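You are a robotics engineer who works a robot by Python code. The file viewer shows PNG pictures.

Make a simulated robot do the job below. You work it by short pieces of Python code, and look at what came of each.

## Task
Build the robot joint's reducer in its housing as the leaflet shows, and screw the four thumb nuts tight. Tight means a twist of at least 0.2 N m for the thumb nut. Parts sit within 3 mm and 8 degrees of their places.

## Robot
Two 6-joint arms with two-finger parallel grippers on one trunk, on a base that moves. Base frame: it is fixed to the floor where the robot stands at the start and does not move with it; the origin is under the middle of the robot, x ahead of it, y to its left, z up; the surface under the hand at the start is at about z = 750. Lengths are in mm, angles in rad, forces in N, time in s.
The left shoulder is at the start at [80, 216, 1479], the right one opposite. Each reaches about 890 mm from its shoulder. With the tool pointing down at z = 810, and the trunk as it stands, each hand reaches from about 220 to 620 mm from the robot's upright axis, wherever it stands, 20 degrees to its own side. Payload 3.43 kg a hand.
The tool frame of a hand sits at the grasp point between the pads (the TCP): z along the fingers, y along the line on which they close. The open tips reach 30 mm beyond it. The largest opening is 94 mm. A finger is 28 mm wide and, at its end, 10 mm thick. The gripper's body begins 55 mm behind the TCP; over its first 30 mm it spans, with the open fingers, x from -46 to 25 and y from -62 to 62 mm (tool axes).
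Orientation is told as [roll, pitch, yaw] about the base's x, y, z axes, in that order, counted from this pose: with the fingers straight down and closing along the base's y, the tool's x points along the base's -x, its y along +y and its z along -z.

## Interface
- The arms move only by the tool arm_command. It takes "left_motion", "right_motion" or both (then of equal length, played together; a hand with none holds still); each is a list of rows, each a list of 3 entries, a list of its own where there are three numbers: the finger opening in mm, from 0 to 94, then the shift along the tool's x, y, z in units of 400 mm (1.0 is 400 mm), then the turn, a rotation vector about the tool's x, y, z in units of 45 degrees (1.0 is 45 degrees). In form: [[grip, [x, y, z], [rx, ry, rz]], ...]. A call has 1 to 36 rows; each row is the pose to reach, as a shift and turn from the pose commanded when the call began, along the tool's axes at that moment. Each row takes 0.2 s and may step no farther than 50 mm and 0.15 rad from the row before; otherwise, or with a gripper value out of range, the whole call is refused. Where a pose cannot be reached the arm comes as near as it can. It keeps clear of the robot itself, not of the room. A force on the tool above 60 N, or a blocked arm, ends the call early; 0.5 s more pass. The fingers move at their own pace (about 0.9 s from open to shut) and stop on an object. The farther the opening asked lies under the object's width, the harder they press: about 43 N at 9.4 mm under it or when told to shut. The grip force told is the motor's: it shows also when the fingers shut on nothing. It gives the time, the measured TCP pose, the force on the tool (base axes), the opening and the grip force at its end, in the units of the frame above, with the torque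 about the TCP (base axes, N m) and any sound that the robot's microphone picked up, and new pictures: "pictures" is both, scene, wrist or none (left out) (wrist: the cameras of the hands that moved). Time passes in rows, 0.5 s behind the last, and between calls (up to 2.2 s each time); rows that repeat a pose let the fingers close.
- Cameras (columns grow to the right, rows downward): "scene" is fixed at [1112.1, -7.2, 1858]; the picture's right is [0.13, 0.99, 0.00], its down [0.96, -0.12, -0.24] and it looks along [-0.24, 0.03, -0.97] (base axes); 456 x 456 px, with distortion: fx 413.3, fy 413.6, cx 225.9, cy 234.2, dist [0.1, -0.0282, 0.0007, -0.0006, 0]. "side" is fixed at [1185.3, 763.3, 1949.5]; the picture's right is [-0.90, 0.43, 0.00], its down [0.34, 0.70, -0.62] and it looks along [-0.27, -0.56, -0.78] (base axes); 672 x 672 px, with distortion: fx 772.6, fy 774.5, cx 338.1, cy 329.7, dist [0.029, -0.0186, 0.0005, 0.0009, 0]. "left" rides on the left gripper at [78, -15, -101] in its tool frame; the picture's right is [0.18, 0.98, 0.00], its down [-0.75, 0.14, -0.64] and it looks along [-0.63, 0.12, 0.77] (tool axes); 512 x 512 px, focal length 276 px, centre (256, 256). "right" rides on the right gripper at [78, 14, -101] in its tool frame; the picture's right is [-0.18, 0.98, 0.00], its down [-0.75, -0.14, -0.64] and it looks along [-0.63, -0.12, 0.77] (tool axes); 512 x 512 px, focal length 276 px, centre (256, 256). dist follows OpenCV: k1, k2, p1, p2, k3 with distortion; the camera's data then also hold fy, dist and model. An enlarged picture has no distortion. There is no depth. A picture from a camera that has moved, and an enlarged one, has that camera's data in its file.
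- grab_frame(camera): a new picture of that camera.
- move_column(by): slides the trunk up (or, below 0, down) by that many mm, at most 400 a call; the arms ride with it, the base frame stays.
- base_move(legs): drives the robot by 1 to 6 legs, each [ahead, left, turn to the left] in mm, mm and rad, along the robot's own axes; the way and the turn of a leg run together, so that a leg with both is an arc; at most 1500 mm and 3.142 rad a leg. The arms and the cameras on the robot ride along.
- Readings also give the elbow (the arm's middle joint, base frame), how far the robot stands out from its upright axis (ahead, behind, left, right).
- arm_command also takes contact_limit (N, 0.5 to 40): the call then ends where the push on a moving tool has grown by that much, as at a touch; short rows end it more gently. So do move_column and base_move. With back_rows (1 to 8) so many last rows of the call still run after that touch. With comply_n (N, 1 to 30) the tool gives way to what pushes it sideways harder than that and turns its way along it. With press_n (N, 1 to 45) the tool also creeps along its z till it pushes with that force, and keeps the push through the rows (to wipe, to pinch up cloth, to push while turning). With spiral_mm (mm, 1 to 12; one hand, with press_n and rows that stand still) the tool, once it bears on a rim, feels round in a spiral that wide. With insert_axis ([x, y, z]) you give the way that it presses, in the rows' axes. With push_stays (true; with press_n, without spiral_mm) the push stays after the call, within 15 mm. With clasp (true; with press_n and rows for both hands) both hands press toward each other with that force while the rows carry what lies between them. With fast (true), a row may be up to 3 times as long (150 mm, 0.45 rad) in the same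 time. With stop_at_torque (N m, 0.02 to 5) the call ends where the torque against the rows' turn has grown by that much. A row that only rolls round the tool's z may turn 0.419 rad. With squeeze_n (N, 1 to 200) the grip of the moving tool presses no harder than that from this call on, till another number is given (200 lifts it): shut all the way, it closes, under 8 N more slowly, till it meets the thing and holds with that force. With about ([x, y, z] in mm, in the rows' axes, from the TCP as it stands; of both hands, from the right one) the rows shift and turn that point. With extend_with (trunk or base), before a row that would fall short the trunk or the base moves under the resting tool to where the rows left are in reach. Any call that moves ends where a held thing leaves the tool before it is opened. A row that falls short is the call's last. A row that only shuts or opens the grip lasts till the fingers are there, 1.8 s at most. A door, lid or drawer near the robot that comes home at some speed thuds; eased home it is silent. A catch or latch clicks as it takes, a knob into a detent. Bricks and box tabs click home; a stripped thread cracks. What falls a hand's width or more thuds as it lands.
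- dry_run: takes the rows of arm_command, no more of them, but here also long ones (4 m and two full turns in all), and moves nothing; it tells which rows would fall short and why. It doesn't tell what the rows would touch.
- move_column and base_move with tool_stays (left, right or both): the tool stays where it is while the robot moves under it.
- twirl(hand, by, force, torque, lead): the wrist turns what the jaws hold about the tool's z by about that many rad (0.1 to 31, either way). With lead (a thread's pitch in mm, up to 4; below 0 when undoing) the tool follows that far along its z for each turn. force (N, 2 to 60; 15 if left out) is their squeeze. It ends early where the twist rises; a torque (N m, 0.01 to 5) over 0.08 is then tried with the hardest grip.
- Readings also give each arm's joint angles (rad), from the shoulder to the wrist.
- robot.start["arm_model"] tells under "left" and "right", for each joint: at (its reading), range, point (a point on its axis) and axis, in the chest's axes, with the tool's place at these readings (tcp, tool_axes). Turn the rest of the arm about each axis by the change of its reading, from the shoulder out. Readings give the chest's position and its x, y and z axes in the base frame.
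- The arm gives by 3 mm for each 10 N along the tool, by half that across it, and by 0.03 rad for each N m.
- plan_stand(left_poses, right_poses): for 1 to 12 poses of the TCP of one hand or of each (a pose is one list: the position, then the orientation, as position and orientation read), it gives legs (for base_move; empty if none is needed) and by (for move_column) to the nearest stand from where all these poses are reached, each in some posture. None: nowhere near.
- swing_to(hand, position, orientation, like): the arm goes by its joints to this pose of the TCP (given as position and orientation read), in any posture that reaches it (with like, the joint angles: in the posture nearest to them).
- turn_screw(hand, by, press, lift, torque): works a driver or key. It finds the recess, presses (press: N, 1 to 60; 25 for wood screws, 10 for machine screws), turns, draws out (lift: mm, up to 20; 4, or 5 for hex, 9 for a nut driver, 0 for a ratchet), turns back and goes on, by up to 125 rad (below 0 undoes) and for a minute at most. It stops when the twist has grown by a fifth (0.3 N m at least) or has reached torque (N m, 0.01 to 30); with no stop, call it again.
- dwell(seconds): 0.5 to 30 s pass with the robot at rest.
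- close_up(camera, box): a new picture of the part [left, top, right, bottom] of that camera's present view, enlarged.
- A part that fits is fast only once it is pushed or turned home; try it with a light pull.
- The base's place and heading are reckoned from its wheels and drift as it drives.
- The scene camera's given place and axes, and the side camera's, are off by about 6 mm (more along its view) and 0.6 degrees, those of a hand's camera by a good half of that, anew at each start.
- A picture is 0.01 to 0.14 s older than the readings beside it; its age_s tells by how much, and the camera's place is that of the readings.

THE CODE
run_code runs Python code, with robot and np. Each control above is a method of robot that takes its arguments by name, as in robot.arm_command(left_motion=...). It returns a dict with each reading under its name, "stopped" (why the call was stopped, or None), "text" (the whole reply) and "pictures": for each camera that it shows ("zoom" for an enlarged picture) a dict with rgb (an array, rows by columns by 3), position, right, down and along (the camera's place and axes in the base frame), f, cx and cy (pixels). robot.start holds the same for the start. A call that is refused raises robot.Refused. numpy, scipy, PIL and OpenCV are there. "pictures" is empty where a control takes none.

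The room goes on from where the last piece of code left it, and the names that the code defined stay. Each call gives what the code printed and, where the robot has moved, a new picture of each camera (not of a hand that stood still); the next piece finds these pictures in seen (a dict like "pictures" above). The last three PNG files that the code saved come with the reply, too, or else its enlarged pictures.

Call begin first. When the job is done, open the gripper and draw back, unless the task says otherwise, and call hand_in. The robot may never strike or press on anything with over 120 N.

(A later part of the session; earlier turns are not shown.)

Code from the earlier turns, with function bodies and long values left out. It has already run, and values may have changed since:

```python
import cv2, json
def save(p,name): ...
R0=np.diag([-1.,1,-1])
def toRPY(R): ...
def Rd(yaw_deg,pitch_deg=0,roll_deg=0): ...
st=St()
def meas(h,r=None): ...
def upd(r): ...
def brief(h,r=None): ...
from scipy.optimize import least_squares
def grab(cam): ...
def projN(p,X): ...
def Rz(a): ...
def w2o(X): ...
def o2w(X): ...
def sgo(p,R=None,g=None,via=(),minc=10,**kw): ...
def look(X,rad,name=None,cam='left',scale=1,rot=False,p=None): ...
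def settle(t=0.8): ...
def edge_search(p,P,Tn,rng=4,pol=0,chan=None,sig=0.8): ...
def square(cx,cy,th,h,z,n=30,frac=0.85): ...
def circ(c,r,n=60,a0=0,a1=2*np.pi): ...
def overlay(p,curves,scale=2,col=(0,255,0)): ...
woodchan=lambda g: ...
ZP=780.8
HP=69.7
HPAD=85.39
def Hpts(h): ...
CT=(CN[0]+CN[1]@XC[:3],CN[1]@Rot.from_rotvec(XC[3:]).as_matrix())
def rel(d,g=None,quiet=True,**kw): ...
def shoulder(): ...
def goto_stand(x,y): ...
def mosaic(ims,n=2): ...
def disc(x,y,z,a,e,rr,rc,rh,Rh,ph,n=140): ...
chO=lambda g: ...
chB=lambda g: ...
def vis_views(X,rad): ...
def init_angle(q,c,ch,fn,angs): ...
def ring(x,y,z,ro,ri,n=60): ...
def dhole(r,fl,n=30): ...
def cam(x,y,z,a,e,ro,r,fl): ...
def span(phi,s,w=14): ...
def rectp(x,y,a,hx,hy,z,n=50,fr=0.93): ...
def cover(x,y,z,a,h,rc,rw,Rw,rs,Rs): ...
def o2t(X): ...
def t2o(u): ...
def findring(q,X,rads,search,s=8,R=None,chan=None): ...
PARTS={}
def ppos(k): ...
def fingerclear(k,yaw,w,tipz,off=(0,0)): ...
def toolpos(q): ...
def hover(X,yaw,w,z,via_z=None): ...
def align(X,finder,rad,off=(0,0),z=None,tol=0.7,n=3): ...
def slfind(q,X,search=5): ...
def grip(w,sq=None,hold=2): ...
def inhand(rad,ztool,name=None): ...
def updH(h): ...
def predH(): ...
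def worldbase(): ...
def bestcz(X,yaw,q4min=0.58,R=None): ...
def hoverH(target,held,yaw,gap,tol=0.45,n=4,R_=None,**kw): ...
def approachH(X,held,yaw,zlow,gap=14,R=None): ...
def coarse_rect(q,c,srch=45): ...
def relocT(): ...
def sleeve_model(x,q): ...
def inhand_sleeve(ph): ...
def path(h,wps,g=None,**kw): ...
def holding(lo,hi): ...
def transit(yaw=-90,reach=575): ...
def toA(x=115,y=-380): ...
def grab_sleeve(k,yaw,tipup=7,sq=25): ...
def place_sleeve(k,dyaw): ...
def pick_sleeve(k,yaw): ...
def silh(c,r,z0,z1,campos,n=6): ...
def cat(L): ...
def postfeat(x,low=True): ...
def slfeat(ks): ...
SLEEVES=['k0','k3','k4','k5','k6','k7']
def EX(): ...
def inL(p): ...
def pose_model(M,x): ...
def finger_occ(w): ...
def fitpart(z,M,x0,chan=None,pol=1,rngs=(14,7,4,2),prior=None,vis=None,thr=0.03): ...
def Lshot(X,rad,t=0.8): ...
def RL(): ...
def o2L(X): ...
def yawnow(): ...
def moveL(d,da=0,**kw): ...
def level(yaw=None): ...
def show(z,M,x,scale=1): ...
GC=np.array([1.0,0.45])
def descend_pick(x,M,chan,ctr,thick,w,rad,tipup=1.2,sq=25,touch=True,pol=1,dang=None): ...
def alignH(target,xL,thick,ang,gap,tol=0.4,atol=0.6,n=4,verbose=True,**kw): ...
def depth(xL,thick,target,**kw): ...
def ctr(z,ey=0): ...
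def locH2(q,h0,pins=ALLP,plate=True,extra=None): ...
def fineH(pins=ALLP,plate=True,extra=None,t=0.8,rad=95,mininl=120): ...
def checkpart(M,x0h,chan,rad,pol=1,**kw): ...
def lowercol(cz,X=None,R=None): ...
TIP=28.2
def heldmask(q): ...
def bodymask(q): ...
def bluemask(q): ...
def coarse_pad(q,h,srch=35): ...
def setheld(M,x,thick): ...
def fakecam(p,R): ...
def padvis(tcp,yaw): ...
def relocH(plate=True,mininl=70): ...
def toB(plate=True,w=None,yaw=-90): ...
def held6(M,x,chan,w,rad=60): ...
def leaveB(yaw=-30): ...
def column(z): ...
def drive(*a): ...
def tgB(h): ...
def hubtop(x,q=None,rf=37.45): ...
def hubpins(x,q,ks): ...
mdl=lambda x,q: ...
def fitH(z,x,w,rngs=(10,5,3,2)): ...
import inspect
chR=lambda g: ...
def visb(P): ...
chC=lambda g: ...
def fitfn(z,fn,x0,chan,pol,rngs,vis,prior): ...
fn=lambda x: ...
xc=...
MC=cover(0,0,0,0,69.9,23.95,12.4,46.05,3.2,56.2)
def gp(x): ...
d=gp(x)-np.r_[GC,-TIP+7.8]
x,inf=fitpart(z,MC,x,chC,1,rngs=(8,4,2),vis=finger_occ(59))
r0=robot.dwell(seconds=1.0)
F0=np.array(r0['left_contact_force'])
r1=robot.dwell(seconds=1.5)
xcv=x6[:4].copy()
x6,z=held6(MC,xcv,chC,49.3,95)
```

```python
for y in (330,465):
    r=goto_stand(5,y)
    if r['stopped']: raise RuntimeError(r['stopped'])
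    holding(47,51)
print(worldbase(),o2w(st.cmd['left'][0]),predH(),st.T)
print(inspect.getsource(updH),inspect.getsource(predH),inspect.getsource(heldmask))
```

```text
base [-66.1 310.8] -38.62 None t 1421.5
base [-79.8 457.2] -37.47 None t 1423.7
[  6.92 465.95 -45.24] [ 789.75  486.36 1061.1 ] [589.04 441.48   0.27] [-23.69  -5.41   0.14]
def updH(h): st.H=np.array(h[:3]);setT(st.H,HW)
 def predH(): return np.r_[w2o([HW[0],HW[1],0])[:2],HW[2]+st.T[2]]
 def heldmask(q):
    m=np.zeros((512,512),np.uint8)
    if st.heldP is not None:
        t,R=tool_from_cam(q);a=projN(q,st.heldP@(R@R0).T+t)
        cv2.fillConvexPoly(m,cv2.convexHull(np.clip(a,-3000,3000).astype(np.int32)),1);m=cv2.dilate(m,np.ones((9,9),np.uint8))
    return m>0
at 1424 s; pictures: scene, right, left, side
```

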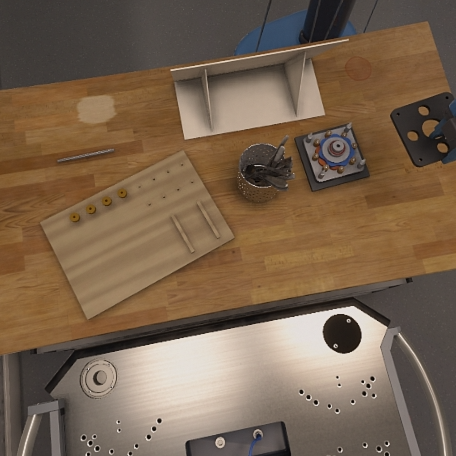

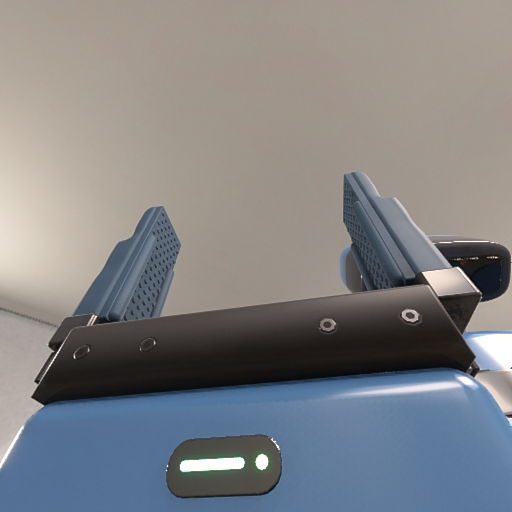

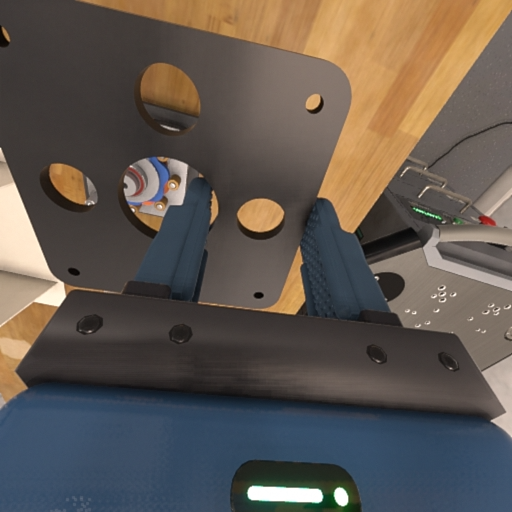

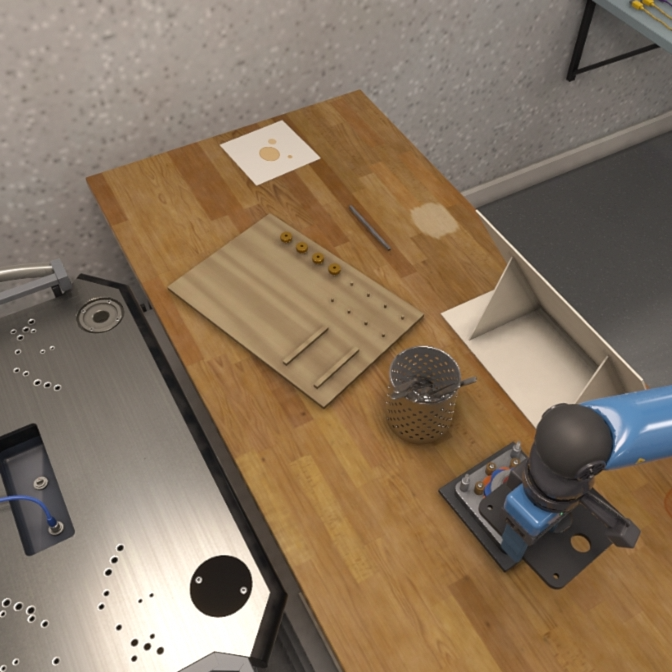

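```python
p=grab('scene')
def bp(p,uv,z):
    K=np.array([[413.3,0,225.9],[0,413.6,234.2],[0,0,1]]);d=np.array([0.1,-0.0282,0.0007,-0.0006,0])
    u=cv2.undistortPoints(np.array([[uv]],float),K,d)[0,0]
    v=np.array(p['right'])*u[0]+np.array(p['down'])*u[1]+np.array(p['along']);o=np.array(p['position']);return o+v*(z-o[2])/v[2]
for uv in [(428,22),(455,100),(455,272),(337,150),(369,176),(353,123)]: print(uv,bp(p,uv,751))
yawH=np.degrees(predH()[2])-90
Cw=np.array([700,565,759.]);Co=w2o(Cw);tcp=Co-Rz(np.radians(yawH))@xcv[:3];print(yawH,tcp,o2w(tcp))
print(bestcz(tcp,yawH))
Hh=predH();tcpH=np.r_[Hh[:2],ZP+52]-Rz(np.radians(yawH))@np.r_[xcv[:2],-25];print(tcpH,bestcz(tcpH,yawH))
```

```text
(428, 22) [264.79 714.87 751.  ]
(455, 100) [529.34 734.06 751.  ]
(455, 272) [1019.41  611.42  751.  ]
(337, 150) [635.86 374.34 751.  ]
(369, 176) [725.72 448.15 751.  ]
(353, 123) [559.03 434.83 751.  ]
-74.2701459805599 [636.44 661.6  779.25] [744.21 571.69 779.25]
1401
[631.94 454.08 857.8 ] 1473
at 1424 s; pictures: none, as the robot has not moved
```

```python
column(1401);holding(47,51)
sgo((tcp[0],tcp[1],900),Rd(yawH),quiet=True,step=15)
sgo((tcp[0],tcp[1],795),quiet=True,step=12,contact_limit=8)
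print(brief('left'))
x6,z=held6(MC,xcv,chC,49.3,95)
r=rel([0,0,-22],step=1.0,contact_limit=5);print(brief('left'))
```

```text
left t=1432 p=[639.3 661.4 794.2] rpy=[  0.06   0.17 -74.14] F=[-0.2 -0.7 -2.4] T=[ 0.03 -0.04  0.03] w=49.3 g=42.9 stop=None
  held [  0.37 -44.55 -20.07] [-0.33 -0.08  0.56] {'inl': 159, 'n': 210, 'rms': 0.3}
left t=1436 p=[638.6 660.1 780.3] rpy=[  0.17   0.06 -74.14] F=[1.5 0.5 0.1] T=[-0.02 -0.06  0.03] w=49.3 g=42.1 stop=stopped in row 19 (left hand): the force on the tool changed by as much as was asked; the commanded pose now lies on the row's line, as far along as the tool got err=0.0
left t=1436 p=[638.6 660.1 780.3] rpy=[  0.17   0.06 -74.14] F=[1.5 0.5 0.1] T=[-0.02 -0.06  0.03] w=49.3 g=42.1 stop=stopped in row 19 (left hand): the force on the tool changed by as much as was asked; the commanded pose now lies on the row's line, as far along as the tool got
at 1436 s; pictures: scene, right, left, side, 1824_zoom.png
```

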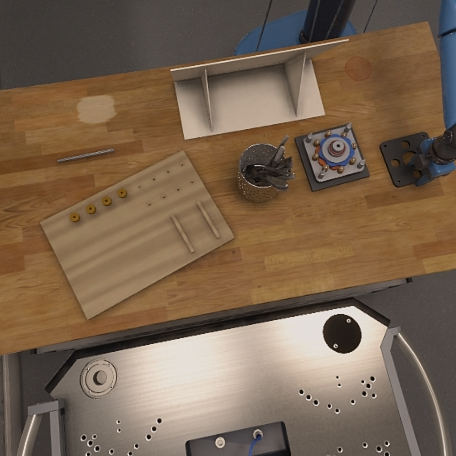

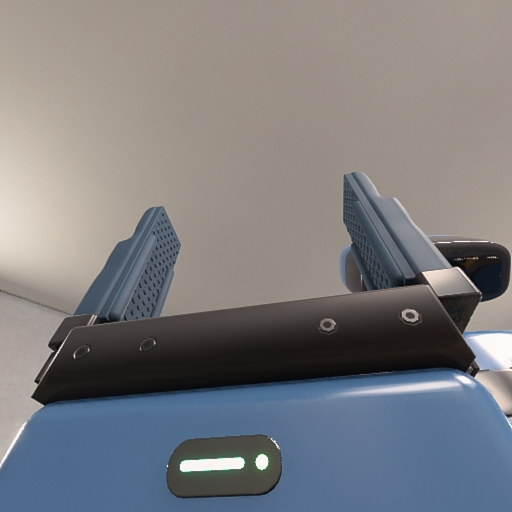

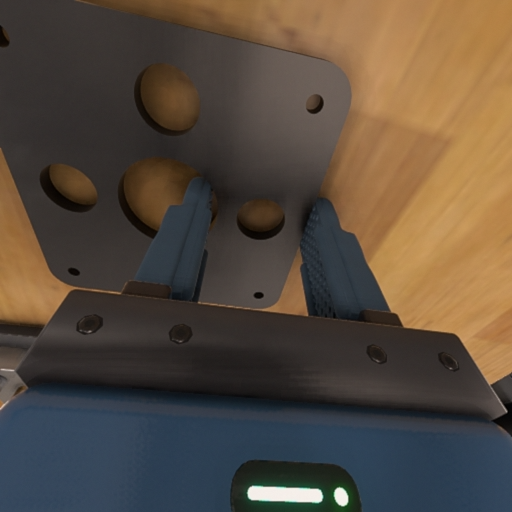

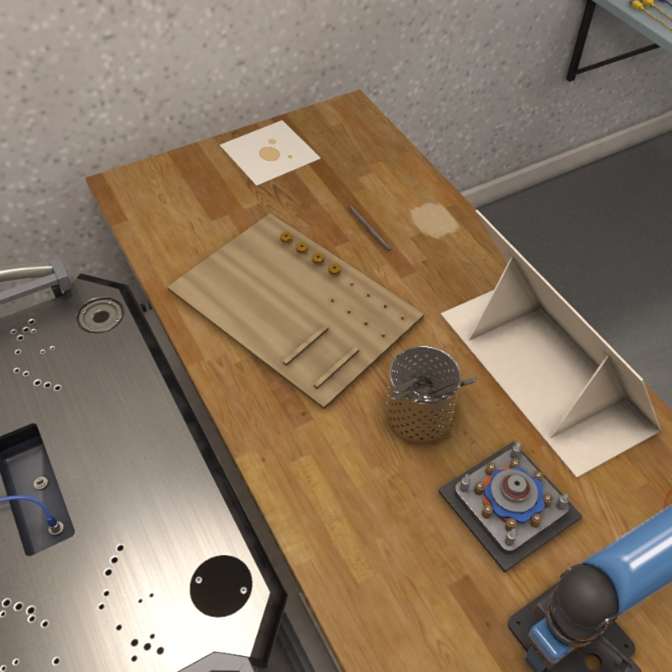

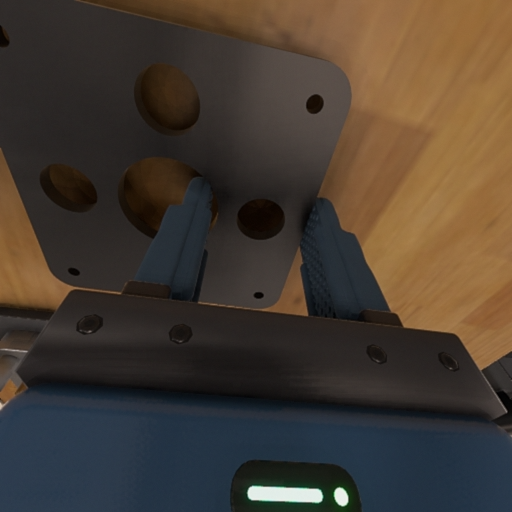

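```python
grip(59,hold=4);st.heldP=None
pC=st.cmd['left'][0].copy();RC=st.cmd['left'][1].copy()
rel([0,0,100],step=8,hold=1)
Hh=predH()
sgo((Hh[0]+60,Hh[1]+70,930),quiet=True)
q,h=relocH()
yawH=np.degrees(st.H[2])-90
tcpH=np.r_[st.H[:2],ZP+52]-Rz(np.radians(yawH))@np.r_[xcv[:2],-25]
sgo(tcpH+[0,0,8],Rd(yawH),quiet=True,hold=1,contact_limit=8)
q,h,tt,R=fineH(mininl=100);print(h,q['inf'],tt-meas('left')[0],brief('left'))
save(overlay(q,[circ((h[0],h[1],ZP+h[3]+49),15)[0]]+[circ(Hpts(h)['s%d'%i]+[0,0,h[3]],2.5,12)[0] for i in range(4)],2),'a.png')
```

```text
H [589.53 425.61   0.28   1.99] 15.85 {'inl': 203, 'n': 256, 'rms': 0.25, 'pins': 0} moved [  0.5 -15.9]
[590.33 424.68   0.28  -0.11] {'inl': 342, 'n': 414, 'rms': 0.35, 'pins': 7} [-0.14 -1.19 -0.31] left t=1449 p=[633.5 439.  863.6] rpy=[  0.17   0.17 -74.14] F=[0.2 0.1 0.1] T=[-0.04  0.01  0.04] w=59.2 g=0.0 stop=None
at 1449 s; pictures: scene, left, side, a.png
```

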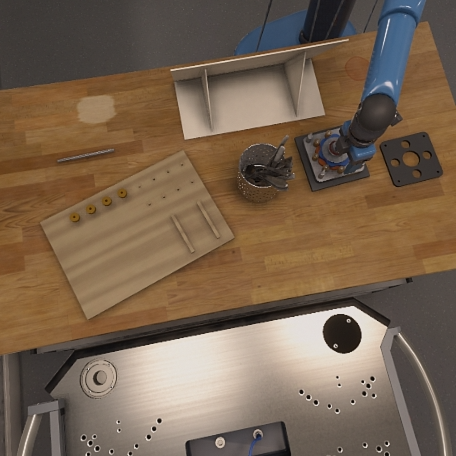

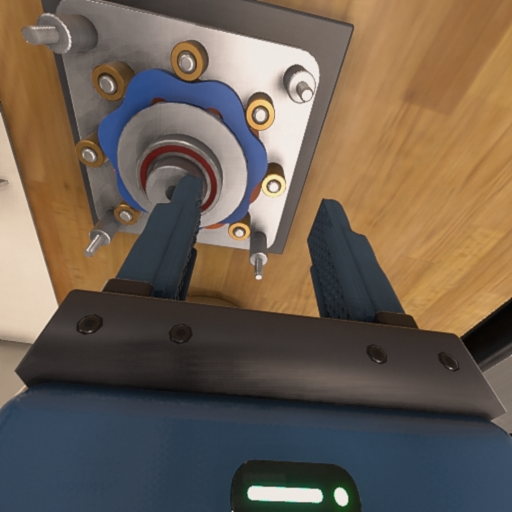

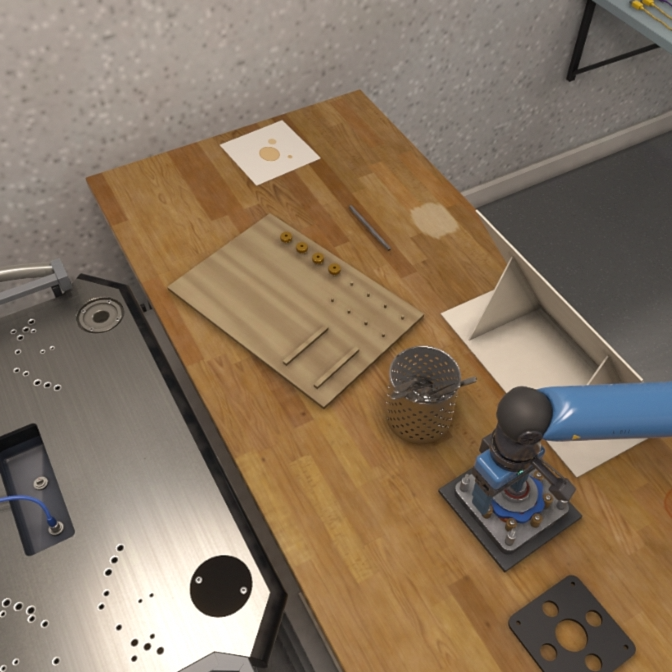

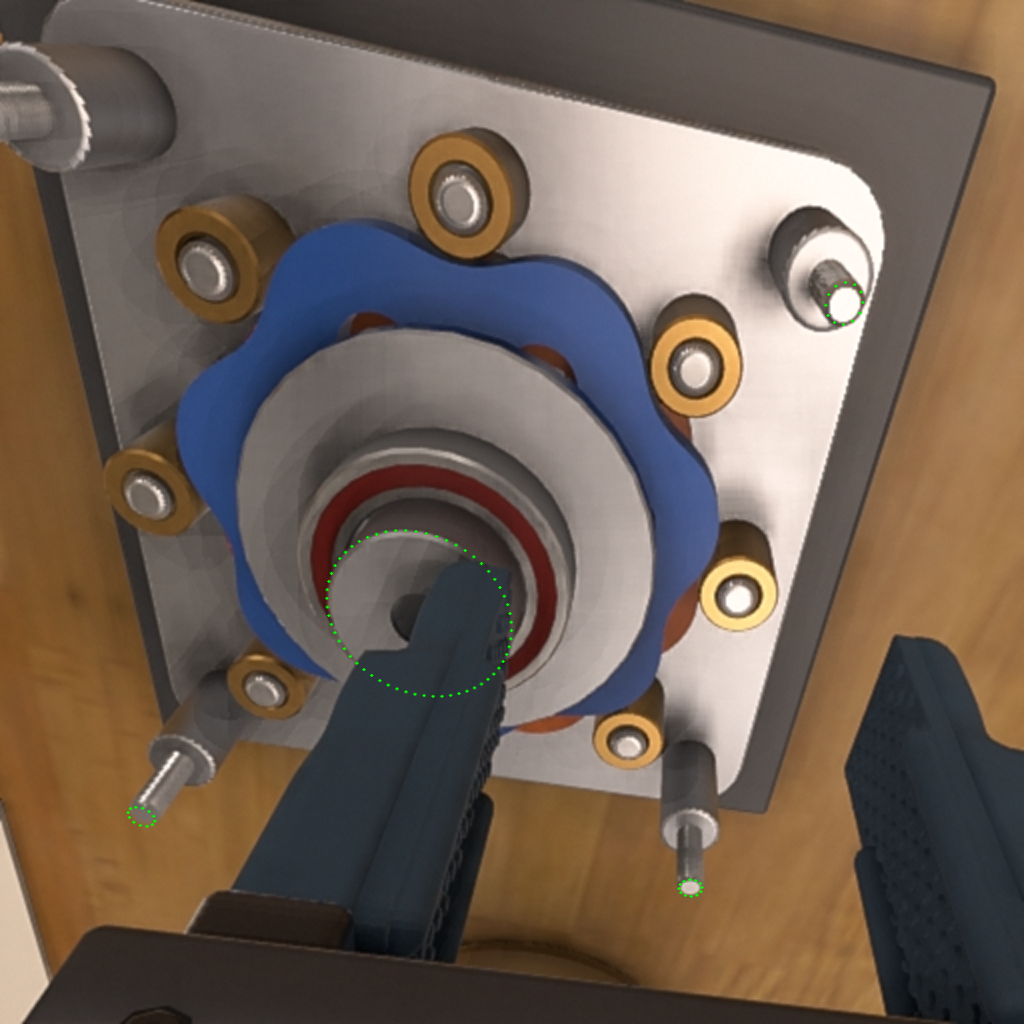

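```python
hC=h.copy();dtC=tt-meas('left')[0];RcC=R.copy();cmdC=(st.cmd['left'][0].copy(),st.cmd['left'][1].copy());ttC=tt.copy()
print(np.degrees(toRPY(R)),np.degrees(h[2])-90)
sgo(pC+[0,0,25],RC,via=[(st.cmd['left'][0]+[0,0,15],None),(np.r_[pC[:2],880],RC)],quiet=True,hold=1)
x=xcv-[0,0,25,0]
z=Lshot(x,95);x,inf=fitpart(z,MC,x,chC,1,rngs=(8,4,2),vis=finger_occ(59));print(x,np.degrees(x[3]),inf,gp(x))
DEP=2.7
for i in range(4):
    d=gp(x)-np.r_[GC,-TIP+DEP]
    if i and np.linalg.norm(d[:2])<0.7 and abs(d[2])<0.35: break
    r=moveL(d,step=2,contact_limit=5,hold=1);x=np.r_[x[:3]-d,x[3]]
    z=Lshot(x,95);x,inf=fitpart(z,MC,x,chC,1,rngs=(6,3,2),vis=finger_occ(59));print(x,np.degrees(x[3]),inf,gp(x),st.r['left_position'] if 'left_position' in st.r else '')
print(brief('left'))
grip(0,45,hold=7);print(brief('left'))
r=moveL([0,0,6],step=2,contact_limit=15,hold=2)
x6,z=held6(MC,x,chC,49.3,95);print(brief('left'))
save(show(z,MC,x6,2),'a.png')
```

```text
[  0.12   0.1  -74.15] -74.06188687314311
[  0.99 -44.53 -46.28  -0.02] -1.022616106319906 {'inl': 228, 'n': 254, 'rms': 0.32} [  1.79   0.22 -46.28]
[  0.45 -44.95 -23.96  -0.02] -1.0111736577344037 {'inl': 198, 'n': 232, 'rms': 0.34} [  1.24  -0.21 -23.96] [639.2, 661.1, 784.0]
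[  0.44 -44.69 -25.21  -0.02] -1.0147467321275148 {'inl': 204, 'n': 235, 'rms': 0.34} [  1.23   0.06 -25.21] [637.8, 660.6, 785.2]
left t=1458 p=[637.8 660.6 785.2] rpy=[  0.17   0.06 -74.14] F=[-0.4 -0.6  0.1] T=[0.03 0.02 0.  ] w=59.2 g=0.1 stop=None
left t=1460 p=[637.6 660.5 785. ] rpy=[  0.06   0.17 -74.26] F=[0.5 0.3 0.6] T=[ 0.   -0.01 -0.02] w=49.6 g=42.2 stop=None
  held [  0.32 -44.63 -24.74] [-1.22 -0.02  0.34] {'inl': 181, 'n': 223, 'rms': 0.31}
left t=1462 p=[637.4 660.9 792.6] rpy=[  0.06   0.17 -74.26] F=[-0.1  0.5 -2.4] T=[ 0.07 -0.07  0.  ] w=49.6 g=42.3 stop=None
at 1462 s; pictures: scene, left, side, a.png
```

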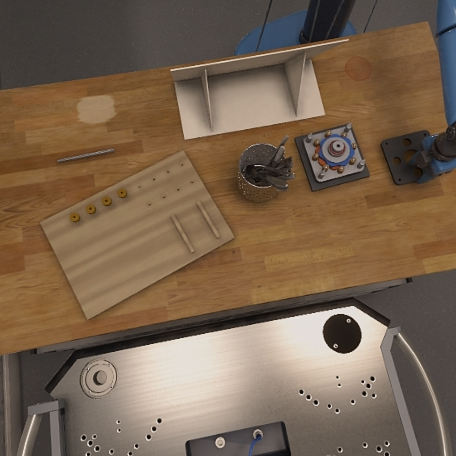

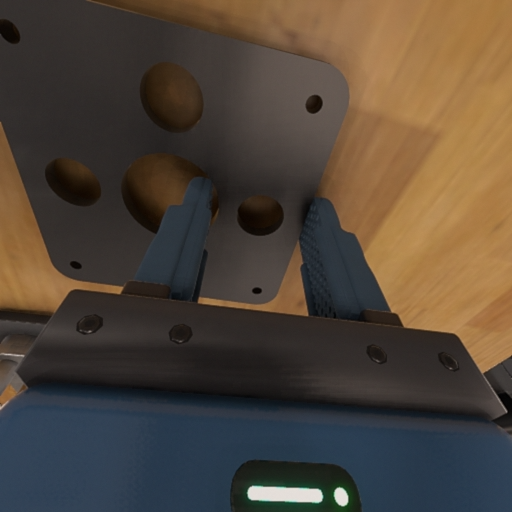

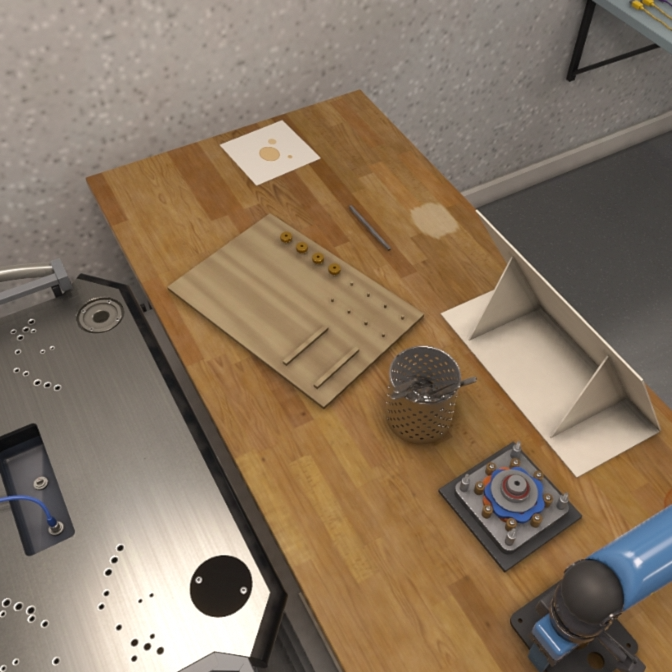

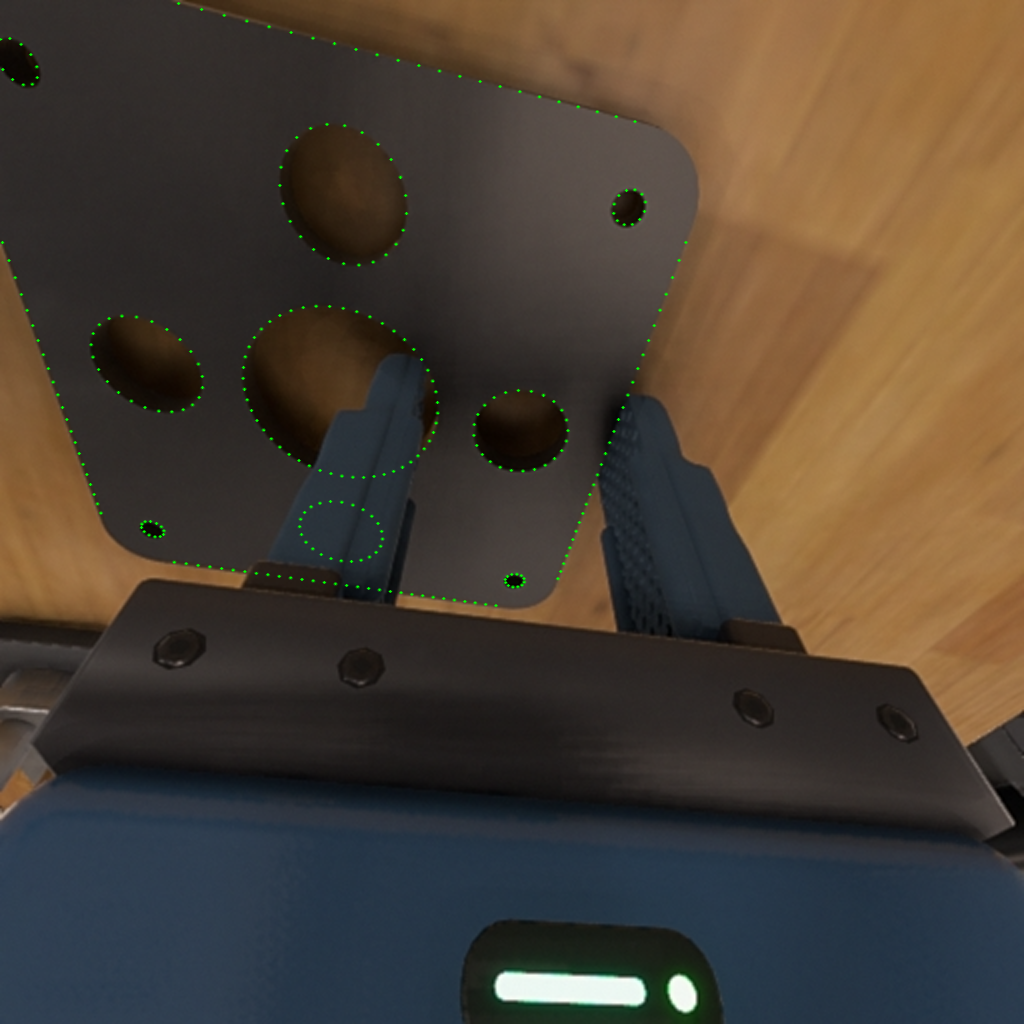

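```python
xcv=x6[:4].copy()
for k in range(2):
    rel([0,0,15],step=15);rel([0,0,-15],step=15)
    rel([0,20,0],step=20);rel([0,-20,0],step=20)
    holding(47,51)
upd(robot.dwell(seconds=10))
x6,z=held6(MC,xcv,chC,49.6,95);print(brief('left'))
print(SLEEVES)
```

```text
held [  0.32 -44.62 -24.75] [-1.19 -0.04  0.33] {'inl': 181, 'n': 224, 'rms': 0.29}
left t=1478 p=[637.8 659.7 791.3] rpy=[  0.06   0.17 -74.26] F=[-0.3 -0.3 -1.4] T=[ 0.03 -0.07  0.03] w=49.5 g=42.4 stop=None
['k0', 'k3', 'k4', 'k5', 'k6', 'k7', 'k1', 'k2']
at 1478 s; pictures: scene, side, 1865_zoom.png
```

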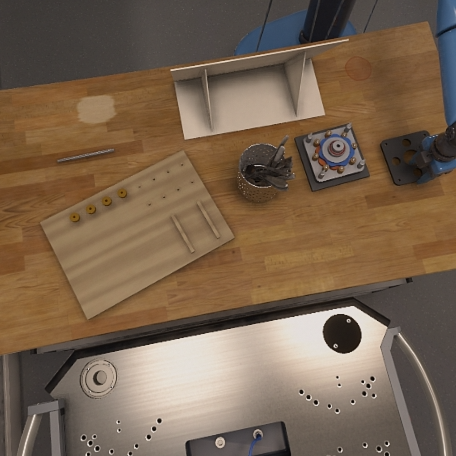

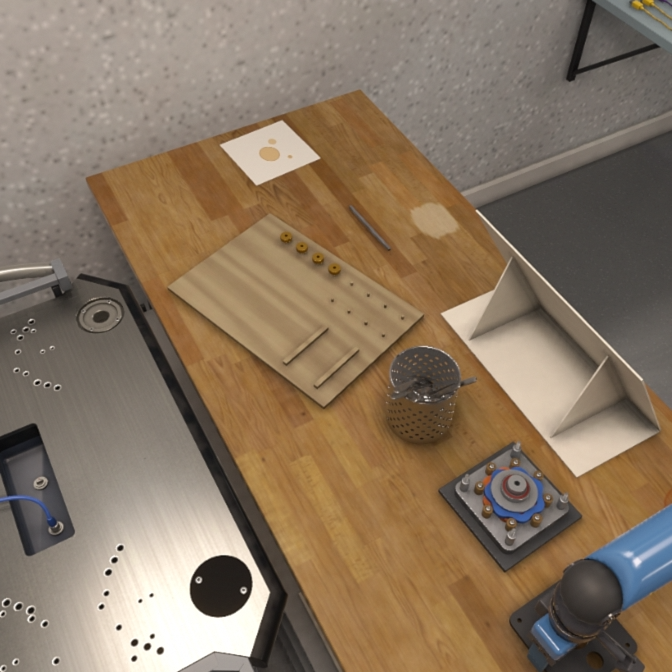

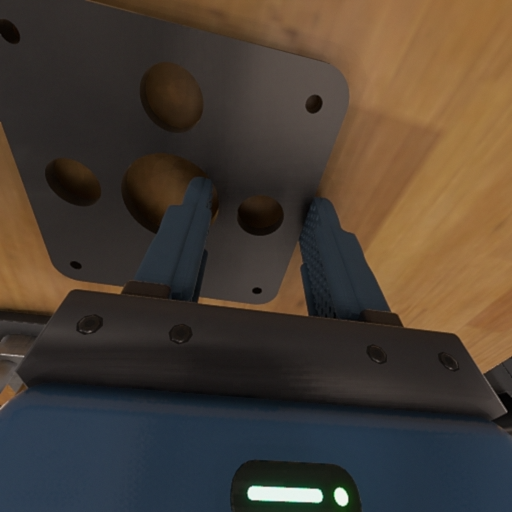

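```python
xcv=x6[:4].copy();xcv6=x6.copy();setheld(MC,xcv,8)
yawP=np.degrees(hC[2]-xcv[3])-90;print(yawP)
def tcp_for(und): return np.r_[hC[:2],ZP+hC[3]+und+8]-Rz(np.radians(yawP))@xcv[:3]+(cmdC[0]-ttC)
print(cmdC[0]-ttC)
p=st.cmd['left'][0];T1=tcp_for(63)
sgo(T1,Rd(yawP),via=[(np.r_[p[:2],T1[2]],None)],quiet=True,step=12,hold=1)
holding(47,51)
sgo(tcp_for(51),quiet=True,step=3,contact_limit=4,hold=1)
print(brief('left'))
z=Lshot(xcv,95);save(z,'a.png')
z1=Lshot(xcv,32,t=0);save(z1,'b.png')
s0L=xcv[:3]+Rz(xcv[3])@[-56.2,56.2,0]
z2=Lshot(s0L,14,t=0);save(z2,'c.png')
```

```text
-72.87532062943157
[-0.95  0.49  2.51]
left t=1485 p=[628.9 439.7 866.2] rpy=[  0.    -0.06 -73.28] F=[ 0.9  0.6 -1.2] T=[ 0.01 -0.1   0.02] w=49.5 g=42.2 stop=None
at 1486 s; pictures: scene, left, side, a.png, b.png, c.png
```

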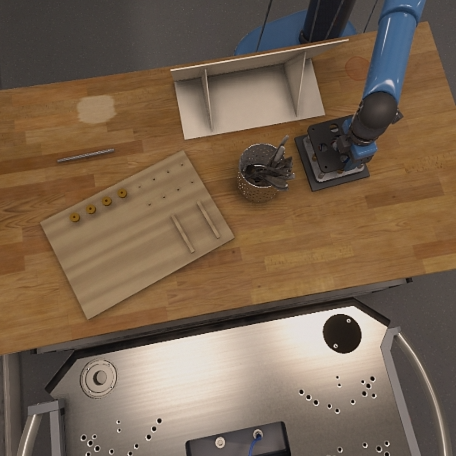

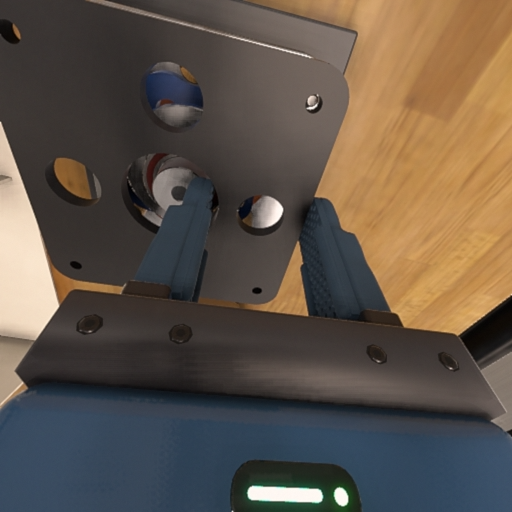

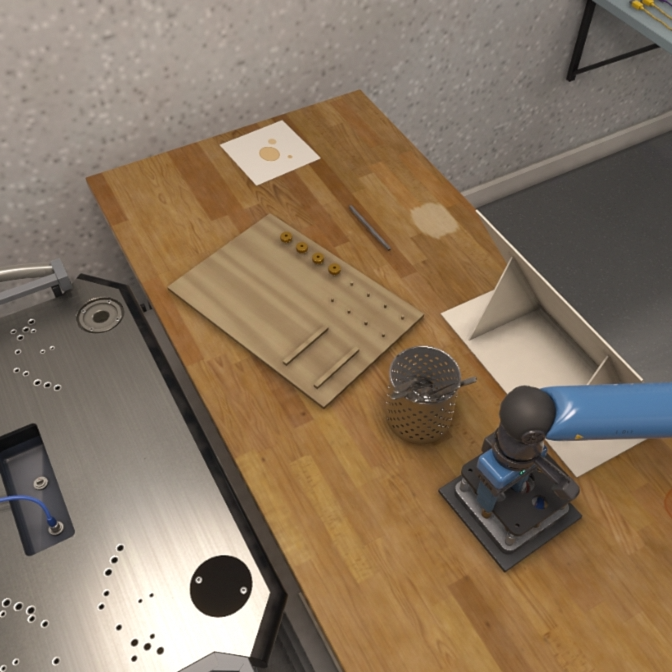

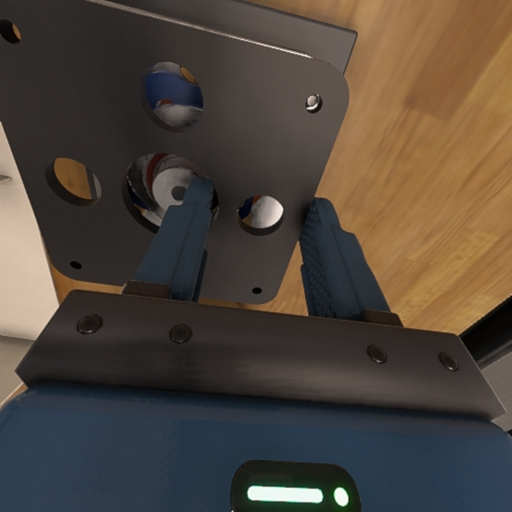

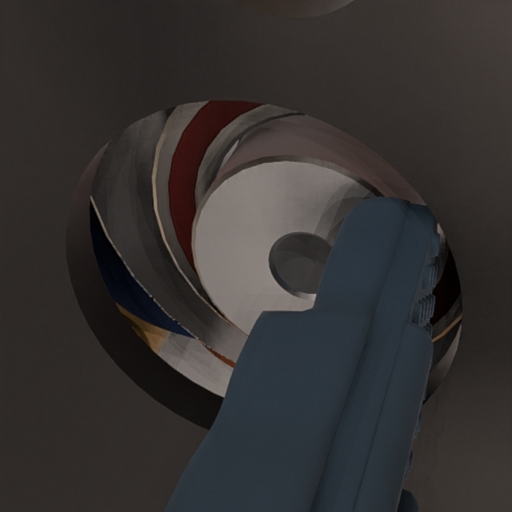

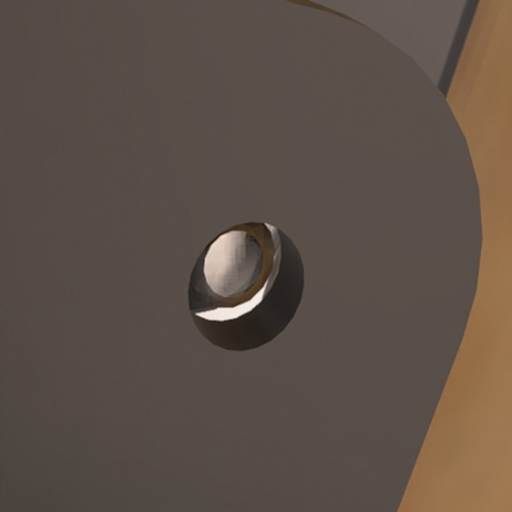

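```python
camL=R0@CT[0]
def thru(P,xc_=None):
    xc_=xcv if xc_ is None else xc_
    ok=finger_occ(49.5)(P)
    for dz,mg in ((0,0.5),(-6.8,0.5)):
        zc=xc_[2]+dz;t=(zc-P[:,2])/(camL[2]-P[:,2]);X=P+(camL-P)*t[:,None];U=(X[:,:2]-xc_[:2])@Rz(xc_[3])[:2,:2]
        A=np.abs(U);free=(A.max(1)>70+mg)|(np.hypot(*U.T)<24-mg)|(np.hypot(A[:,0]-46.05,A[:,1])<12.4-mg)|(np.hypot(A[:,1]-46.05,A[:,0])<12.4-mg)|(np.hypot(A[:,0]-56.2,A[:,1]-56.2)<3.2-0.2)
        ok&=free|(t<0)
    return ok
def hfeat(x):
    # x: housing centre xy in L, plate z in L, angle
    R=Rz(x[3]);o=np.r_[x[:2],x[2]]
    F={}
    F['pad']=square(x[0],x[1],x[3],HPAD,x[2]-20.5,60,0.95)
    F['plate']=square(x[0],x[1],x[3],HP,x[2],60,0.72)
    F['boss']=circ(o+[0,0,49.1],14.35,60)
    F['bh']=circ(o+[0,0,49.1],4.45,24)
    F['s0']=circ(o+R@[-56.2,56.2,46],2.0,20)
    return F
def fitC(verbose=True,x0=None):
    settle(0.8)
    Z={'a':Lshot(xcv,95,t=0),'b':Lshot(xcv,32,t=0),'c':Lshot(s0L,14,t=0)}
    zL=ZP+hC[3]-(meas('left')[0][2]+dtC[2])
    x=np.r_[xcv[:2],zL,xcv[3]] if x0 is None else np.r_[x0[:2],zL,x0[3]]
    # stud tip and boss by template
    c,s=findring(Z['c'],np.r_[x[:2],x[2]]+Rz(x[3])@[-56.2,56.2,46],[(2.0,-1)],2.0,s=12)
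    cb,sb=findring(Z['b'],np.r_[x[:2],x[2]+49.1],[(14.35,-1),(4.45,1)],2.5,s=10)
    hole=xcv[:2]+Rz(xcv[3])[:2,:2]@[-56.2,56.2]
    ch_,sh_=findring(Z['c'],np.r_[hole,xcv[2]],[(3.2,0)],1.0,s=12)
    cc,sc=findring(Z['b'],xcv[:3],[(23.95,0)],1.0,s=10)
    # angle from the pad and plate edges
    P,T=hfeat(x)['pad'];e_,n,w=edge_search(Z['a'],P,T,5,0,woodchan);k=(w>0.04)&thru(P)
    P2,T2=hfeat(x)['plate'];e2,n2,w2=edge_search(Z['a'],P2,T2,4,1,None);k2=(w2>0.08)&thru(P2)
    f=lambda y:np.r_[((projN(Z['a'],hfeat(np.r_[y[:2],zL,y[2]])['pad'][0])-e_)*n).sum(1)[k],((projN(Z['a'],hfeat(np.r_[y[:2],zL,y[2]])['plate'][0])-e2)*n2).sum(1)[k2]]
    y=least_squares(f,np.r_[x[:2],x[3]],loss='cauchy',f_scale=0.5,x_scale=[1,1,.01]).x
    und=xcv[2]-8-zL
    if verbose: print('underside %.1f'%und,'stud-hole',(c[:2]-ch_[:2]).round(2),round(s,2),'boss-centre',(cb[:2]-cc[:2]).round(2),round(sb,2),'| cover drift',(ch_[:2]-hole).round(2),(cc[:2]-xcv[:2]).round(2),'| edges',(y[:2]-xcv[:2]).round(2),'da %.2f'%np.degrees(y[2]-xcv[3]),k.sum(),k2.sum(),'F',st.r['left_contact_force'])
    ims=[overlay(Z['b'],[circ(cb,14.35)[0],circ(cb,4.45,20)[0],circ(cc,23.95)[0]],1),overlay(Z['c'],[circ(c,2.0,20)[0],circ(ch_,3.2,20)[0]],1)]
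    save(mosaic(ims),'a.png')
    return c[:2]-ch_[:2],cb[:2]-cc[:2],y[2]-xcv[3],und
es,eb,da,und=fitC()
```

```text
underside 52.6 stud-hole [1.  1.5] 0.45 boss-centre [1.2 1.7] 0.35 | cover drift [0.58 0.08] [0.6 0. ] | edges [1.02 2.18] da -0.53 29 68 F [0.1, -0.6, -1.1]
at 1486 s; pictures: scene, side, a.png
```

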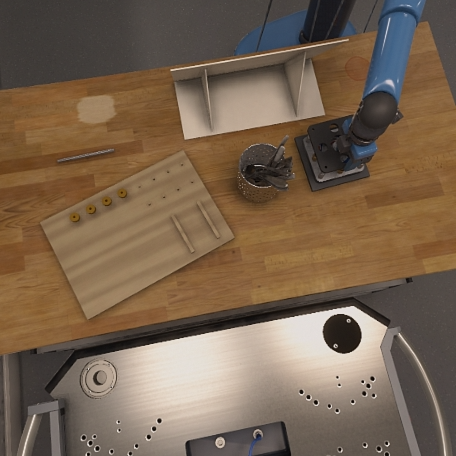

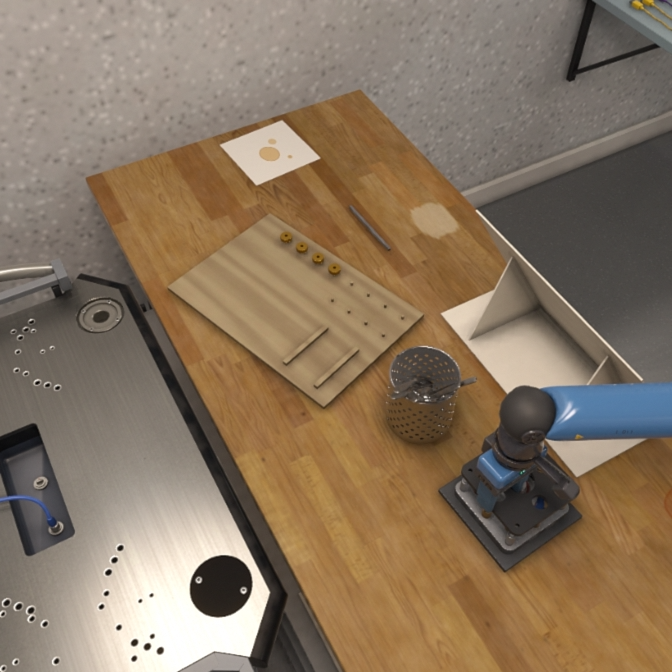

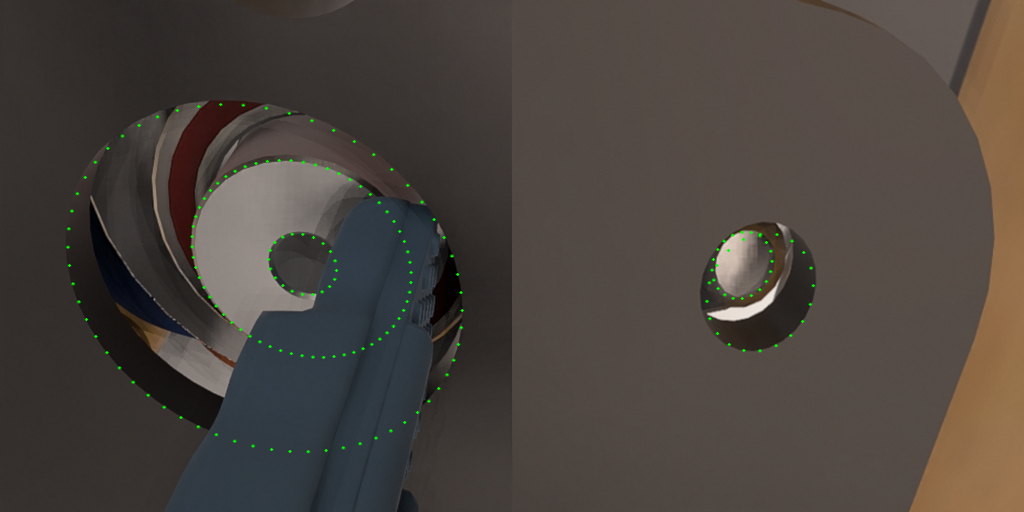

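```python
def moveC(d,da=0,**kw):
    """shift the cover by d (L) and turn it about its own centre"""
    c=np.r_[xcv[:2],0];return moveL(np.array(d,float)+c-Rz(da)@c,da,**kw)
r=moveC([1.15,1.6,48.5-und],np.radians(0.25),step=1.5,contact_limit=4,hold=1);print(brief('left'))
es,eb,da,und=fitC()
zz=look((667.5,360,820),110,cam='side',name='b.png',scale=1.5)
```

```text
left t=1487 p=[630.1 440.1 860.9] rpy=[  0.11   0.11 -72.71] F=[-0.1  0.1 -1.6] T=[ 0.01 -0.05 -0.01] w=49.5 g=42.5 stop=None err=4.6
left t=1487 p=[630.1 440.1 860.9] rpy=[  0.11   0.11 -72.71] F=[-0.1  0.1 -1.6] T=[ 0.01 -0.05 -0.01] w=49.5 g=42.5 stop=None
underside 47.2 stud-hole [1.25 1.  ] 0.66 boss-centre [0.5 0.6] 0.35 | cover drift [ 0.17 -0.42] [0.5 0.1] | edges [0.67 1.08] da -1.07 30 66 F [0.1, 0.2, -2.5]
at 1488 s; pictures: scene, left, side, a.png, b.png
```

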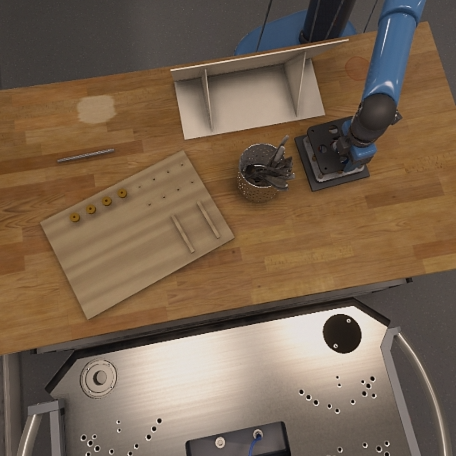

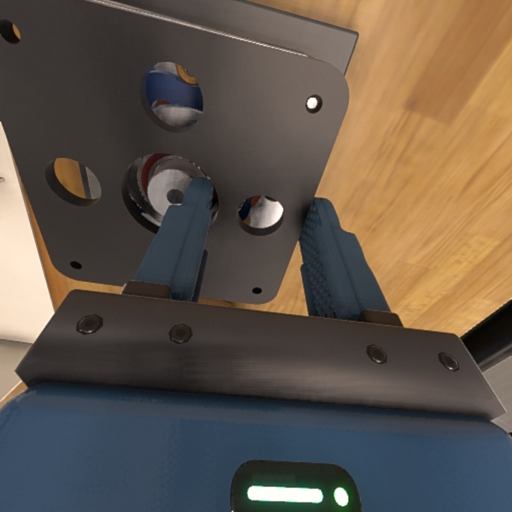

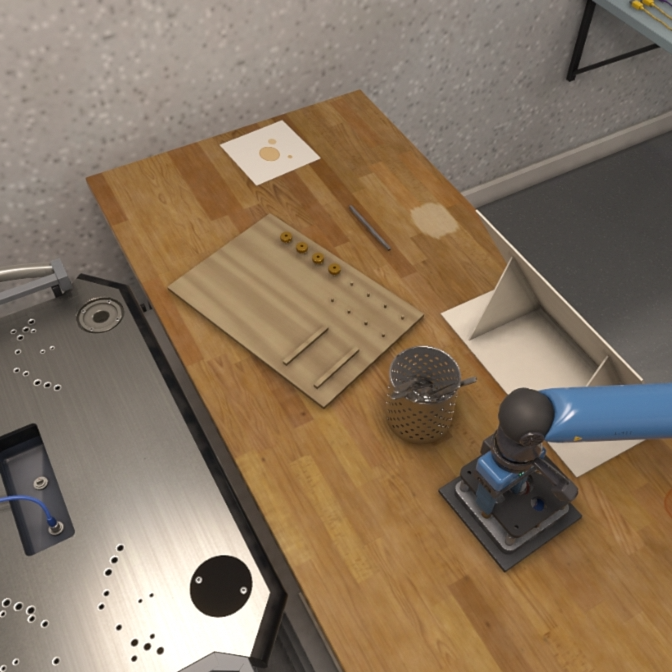

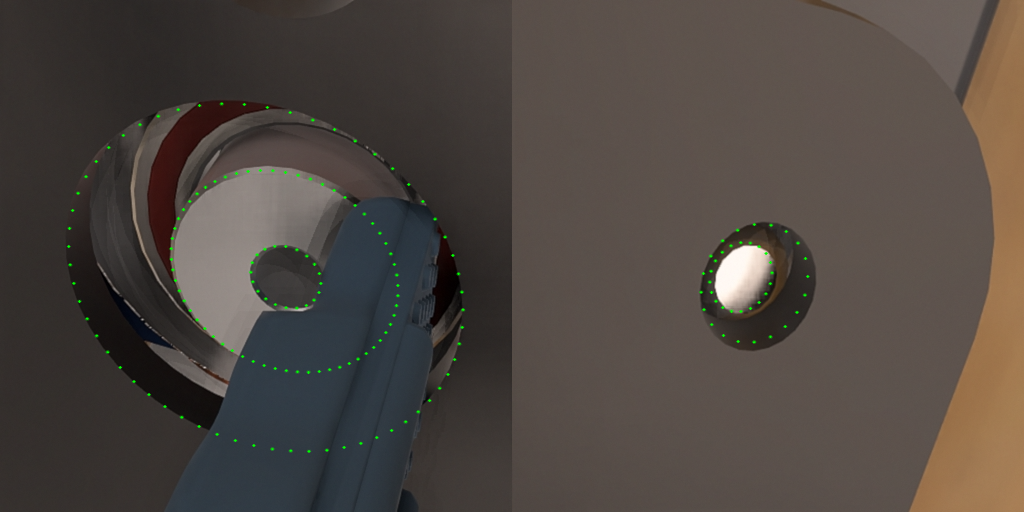

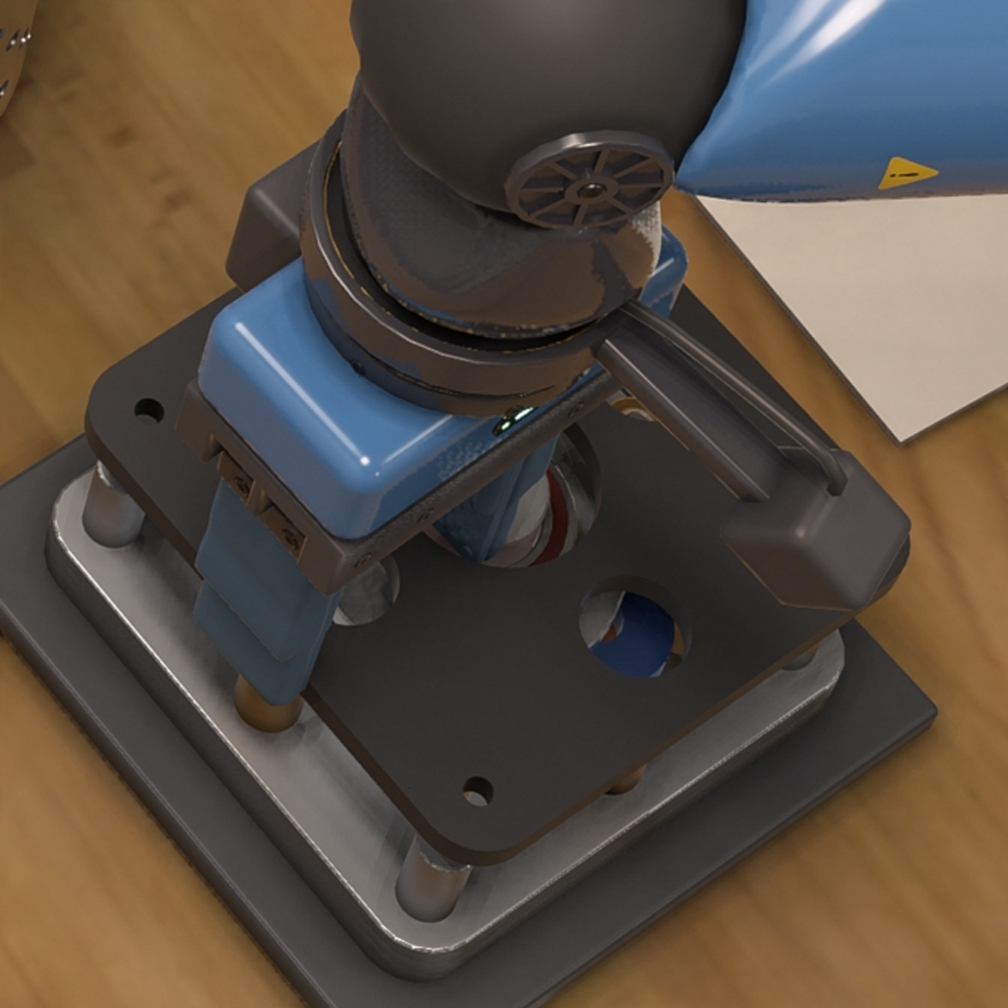

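```python
r=moveC([0.55,0.45,0],np.radians(-0.35),step=1.5,contact_limit=4,hold=1);print(brief('left'))
def fitC2():
    global ch_fix
    es,eb,da,und=fitC()
    return es,eb,und
es,eb,und=fitC2()
```

```text
left t=1489 p=[632.6 439.7 862.4] rpy=[ -0.46   0.17 -73.22] F=[ 0.2 -0.2 -2.5] T=[ 0.03 -0.07 -0.01] w=49.5 g=42.3 stop=None
underside 48.7 stud-hole [0.   0.17] 0.57 boss-centre [ 0.2 -0.3] 0.4 | cover drift [0.42 0.17] [0.7 0.2] | edges [0.28 0.48] da -0.32 30 65 F [-1.1, -0.1, -1.7]
at 1490 s; pictures: scene, side, a.png
```

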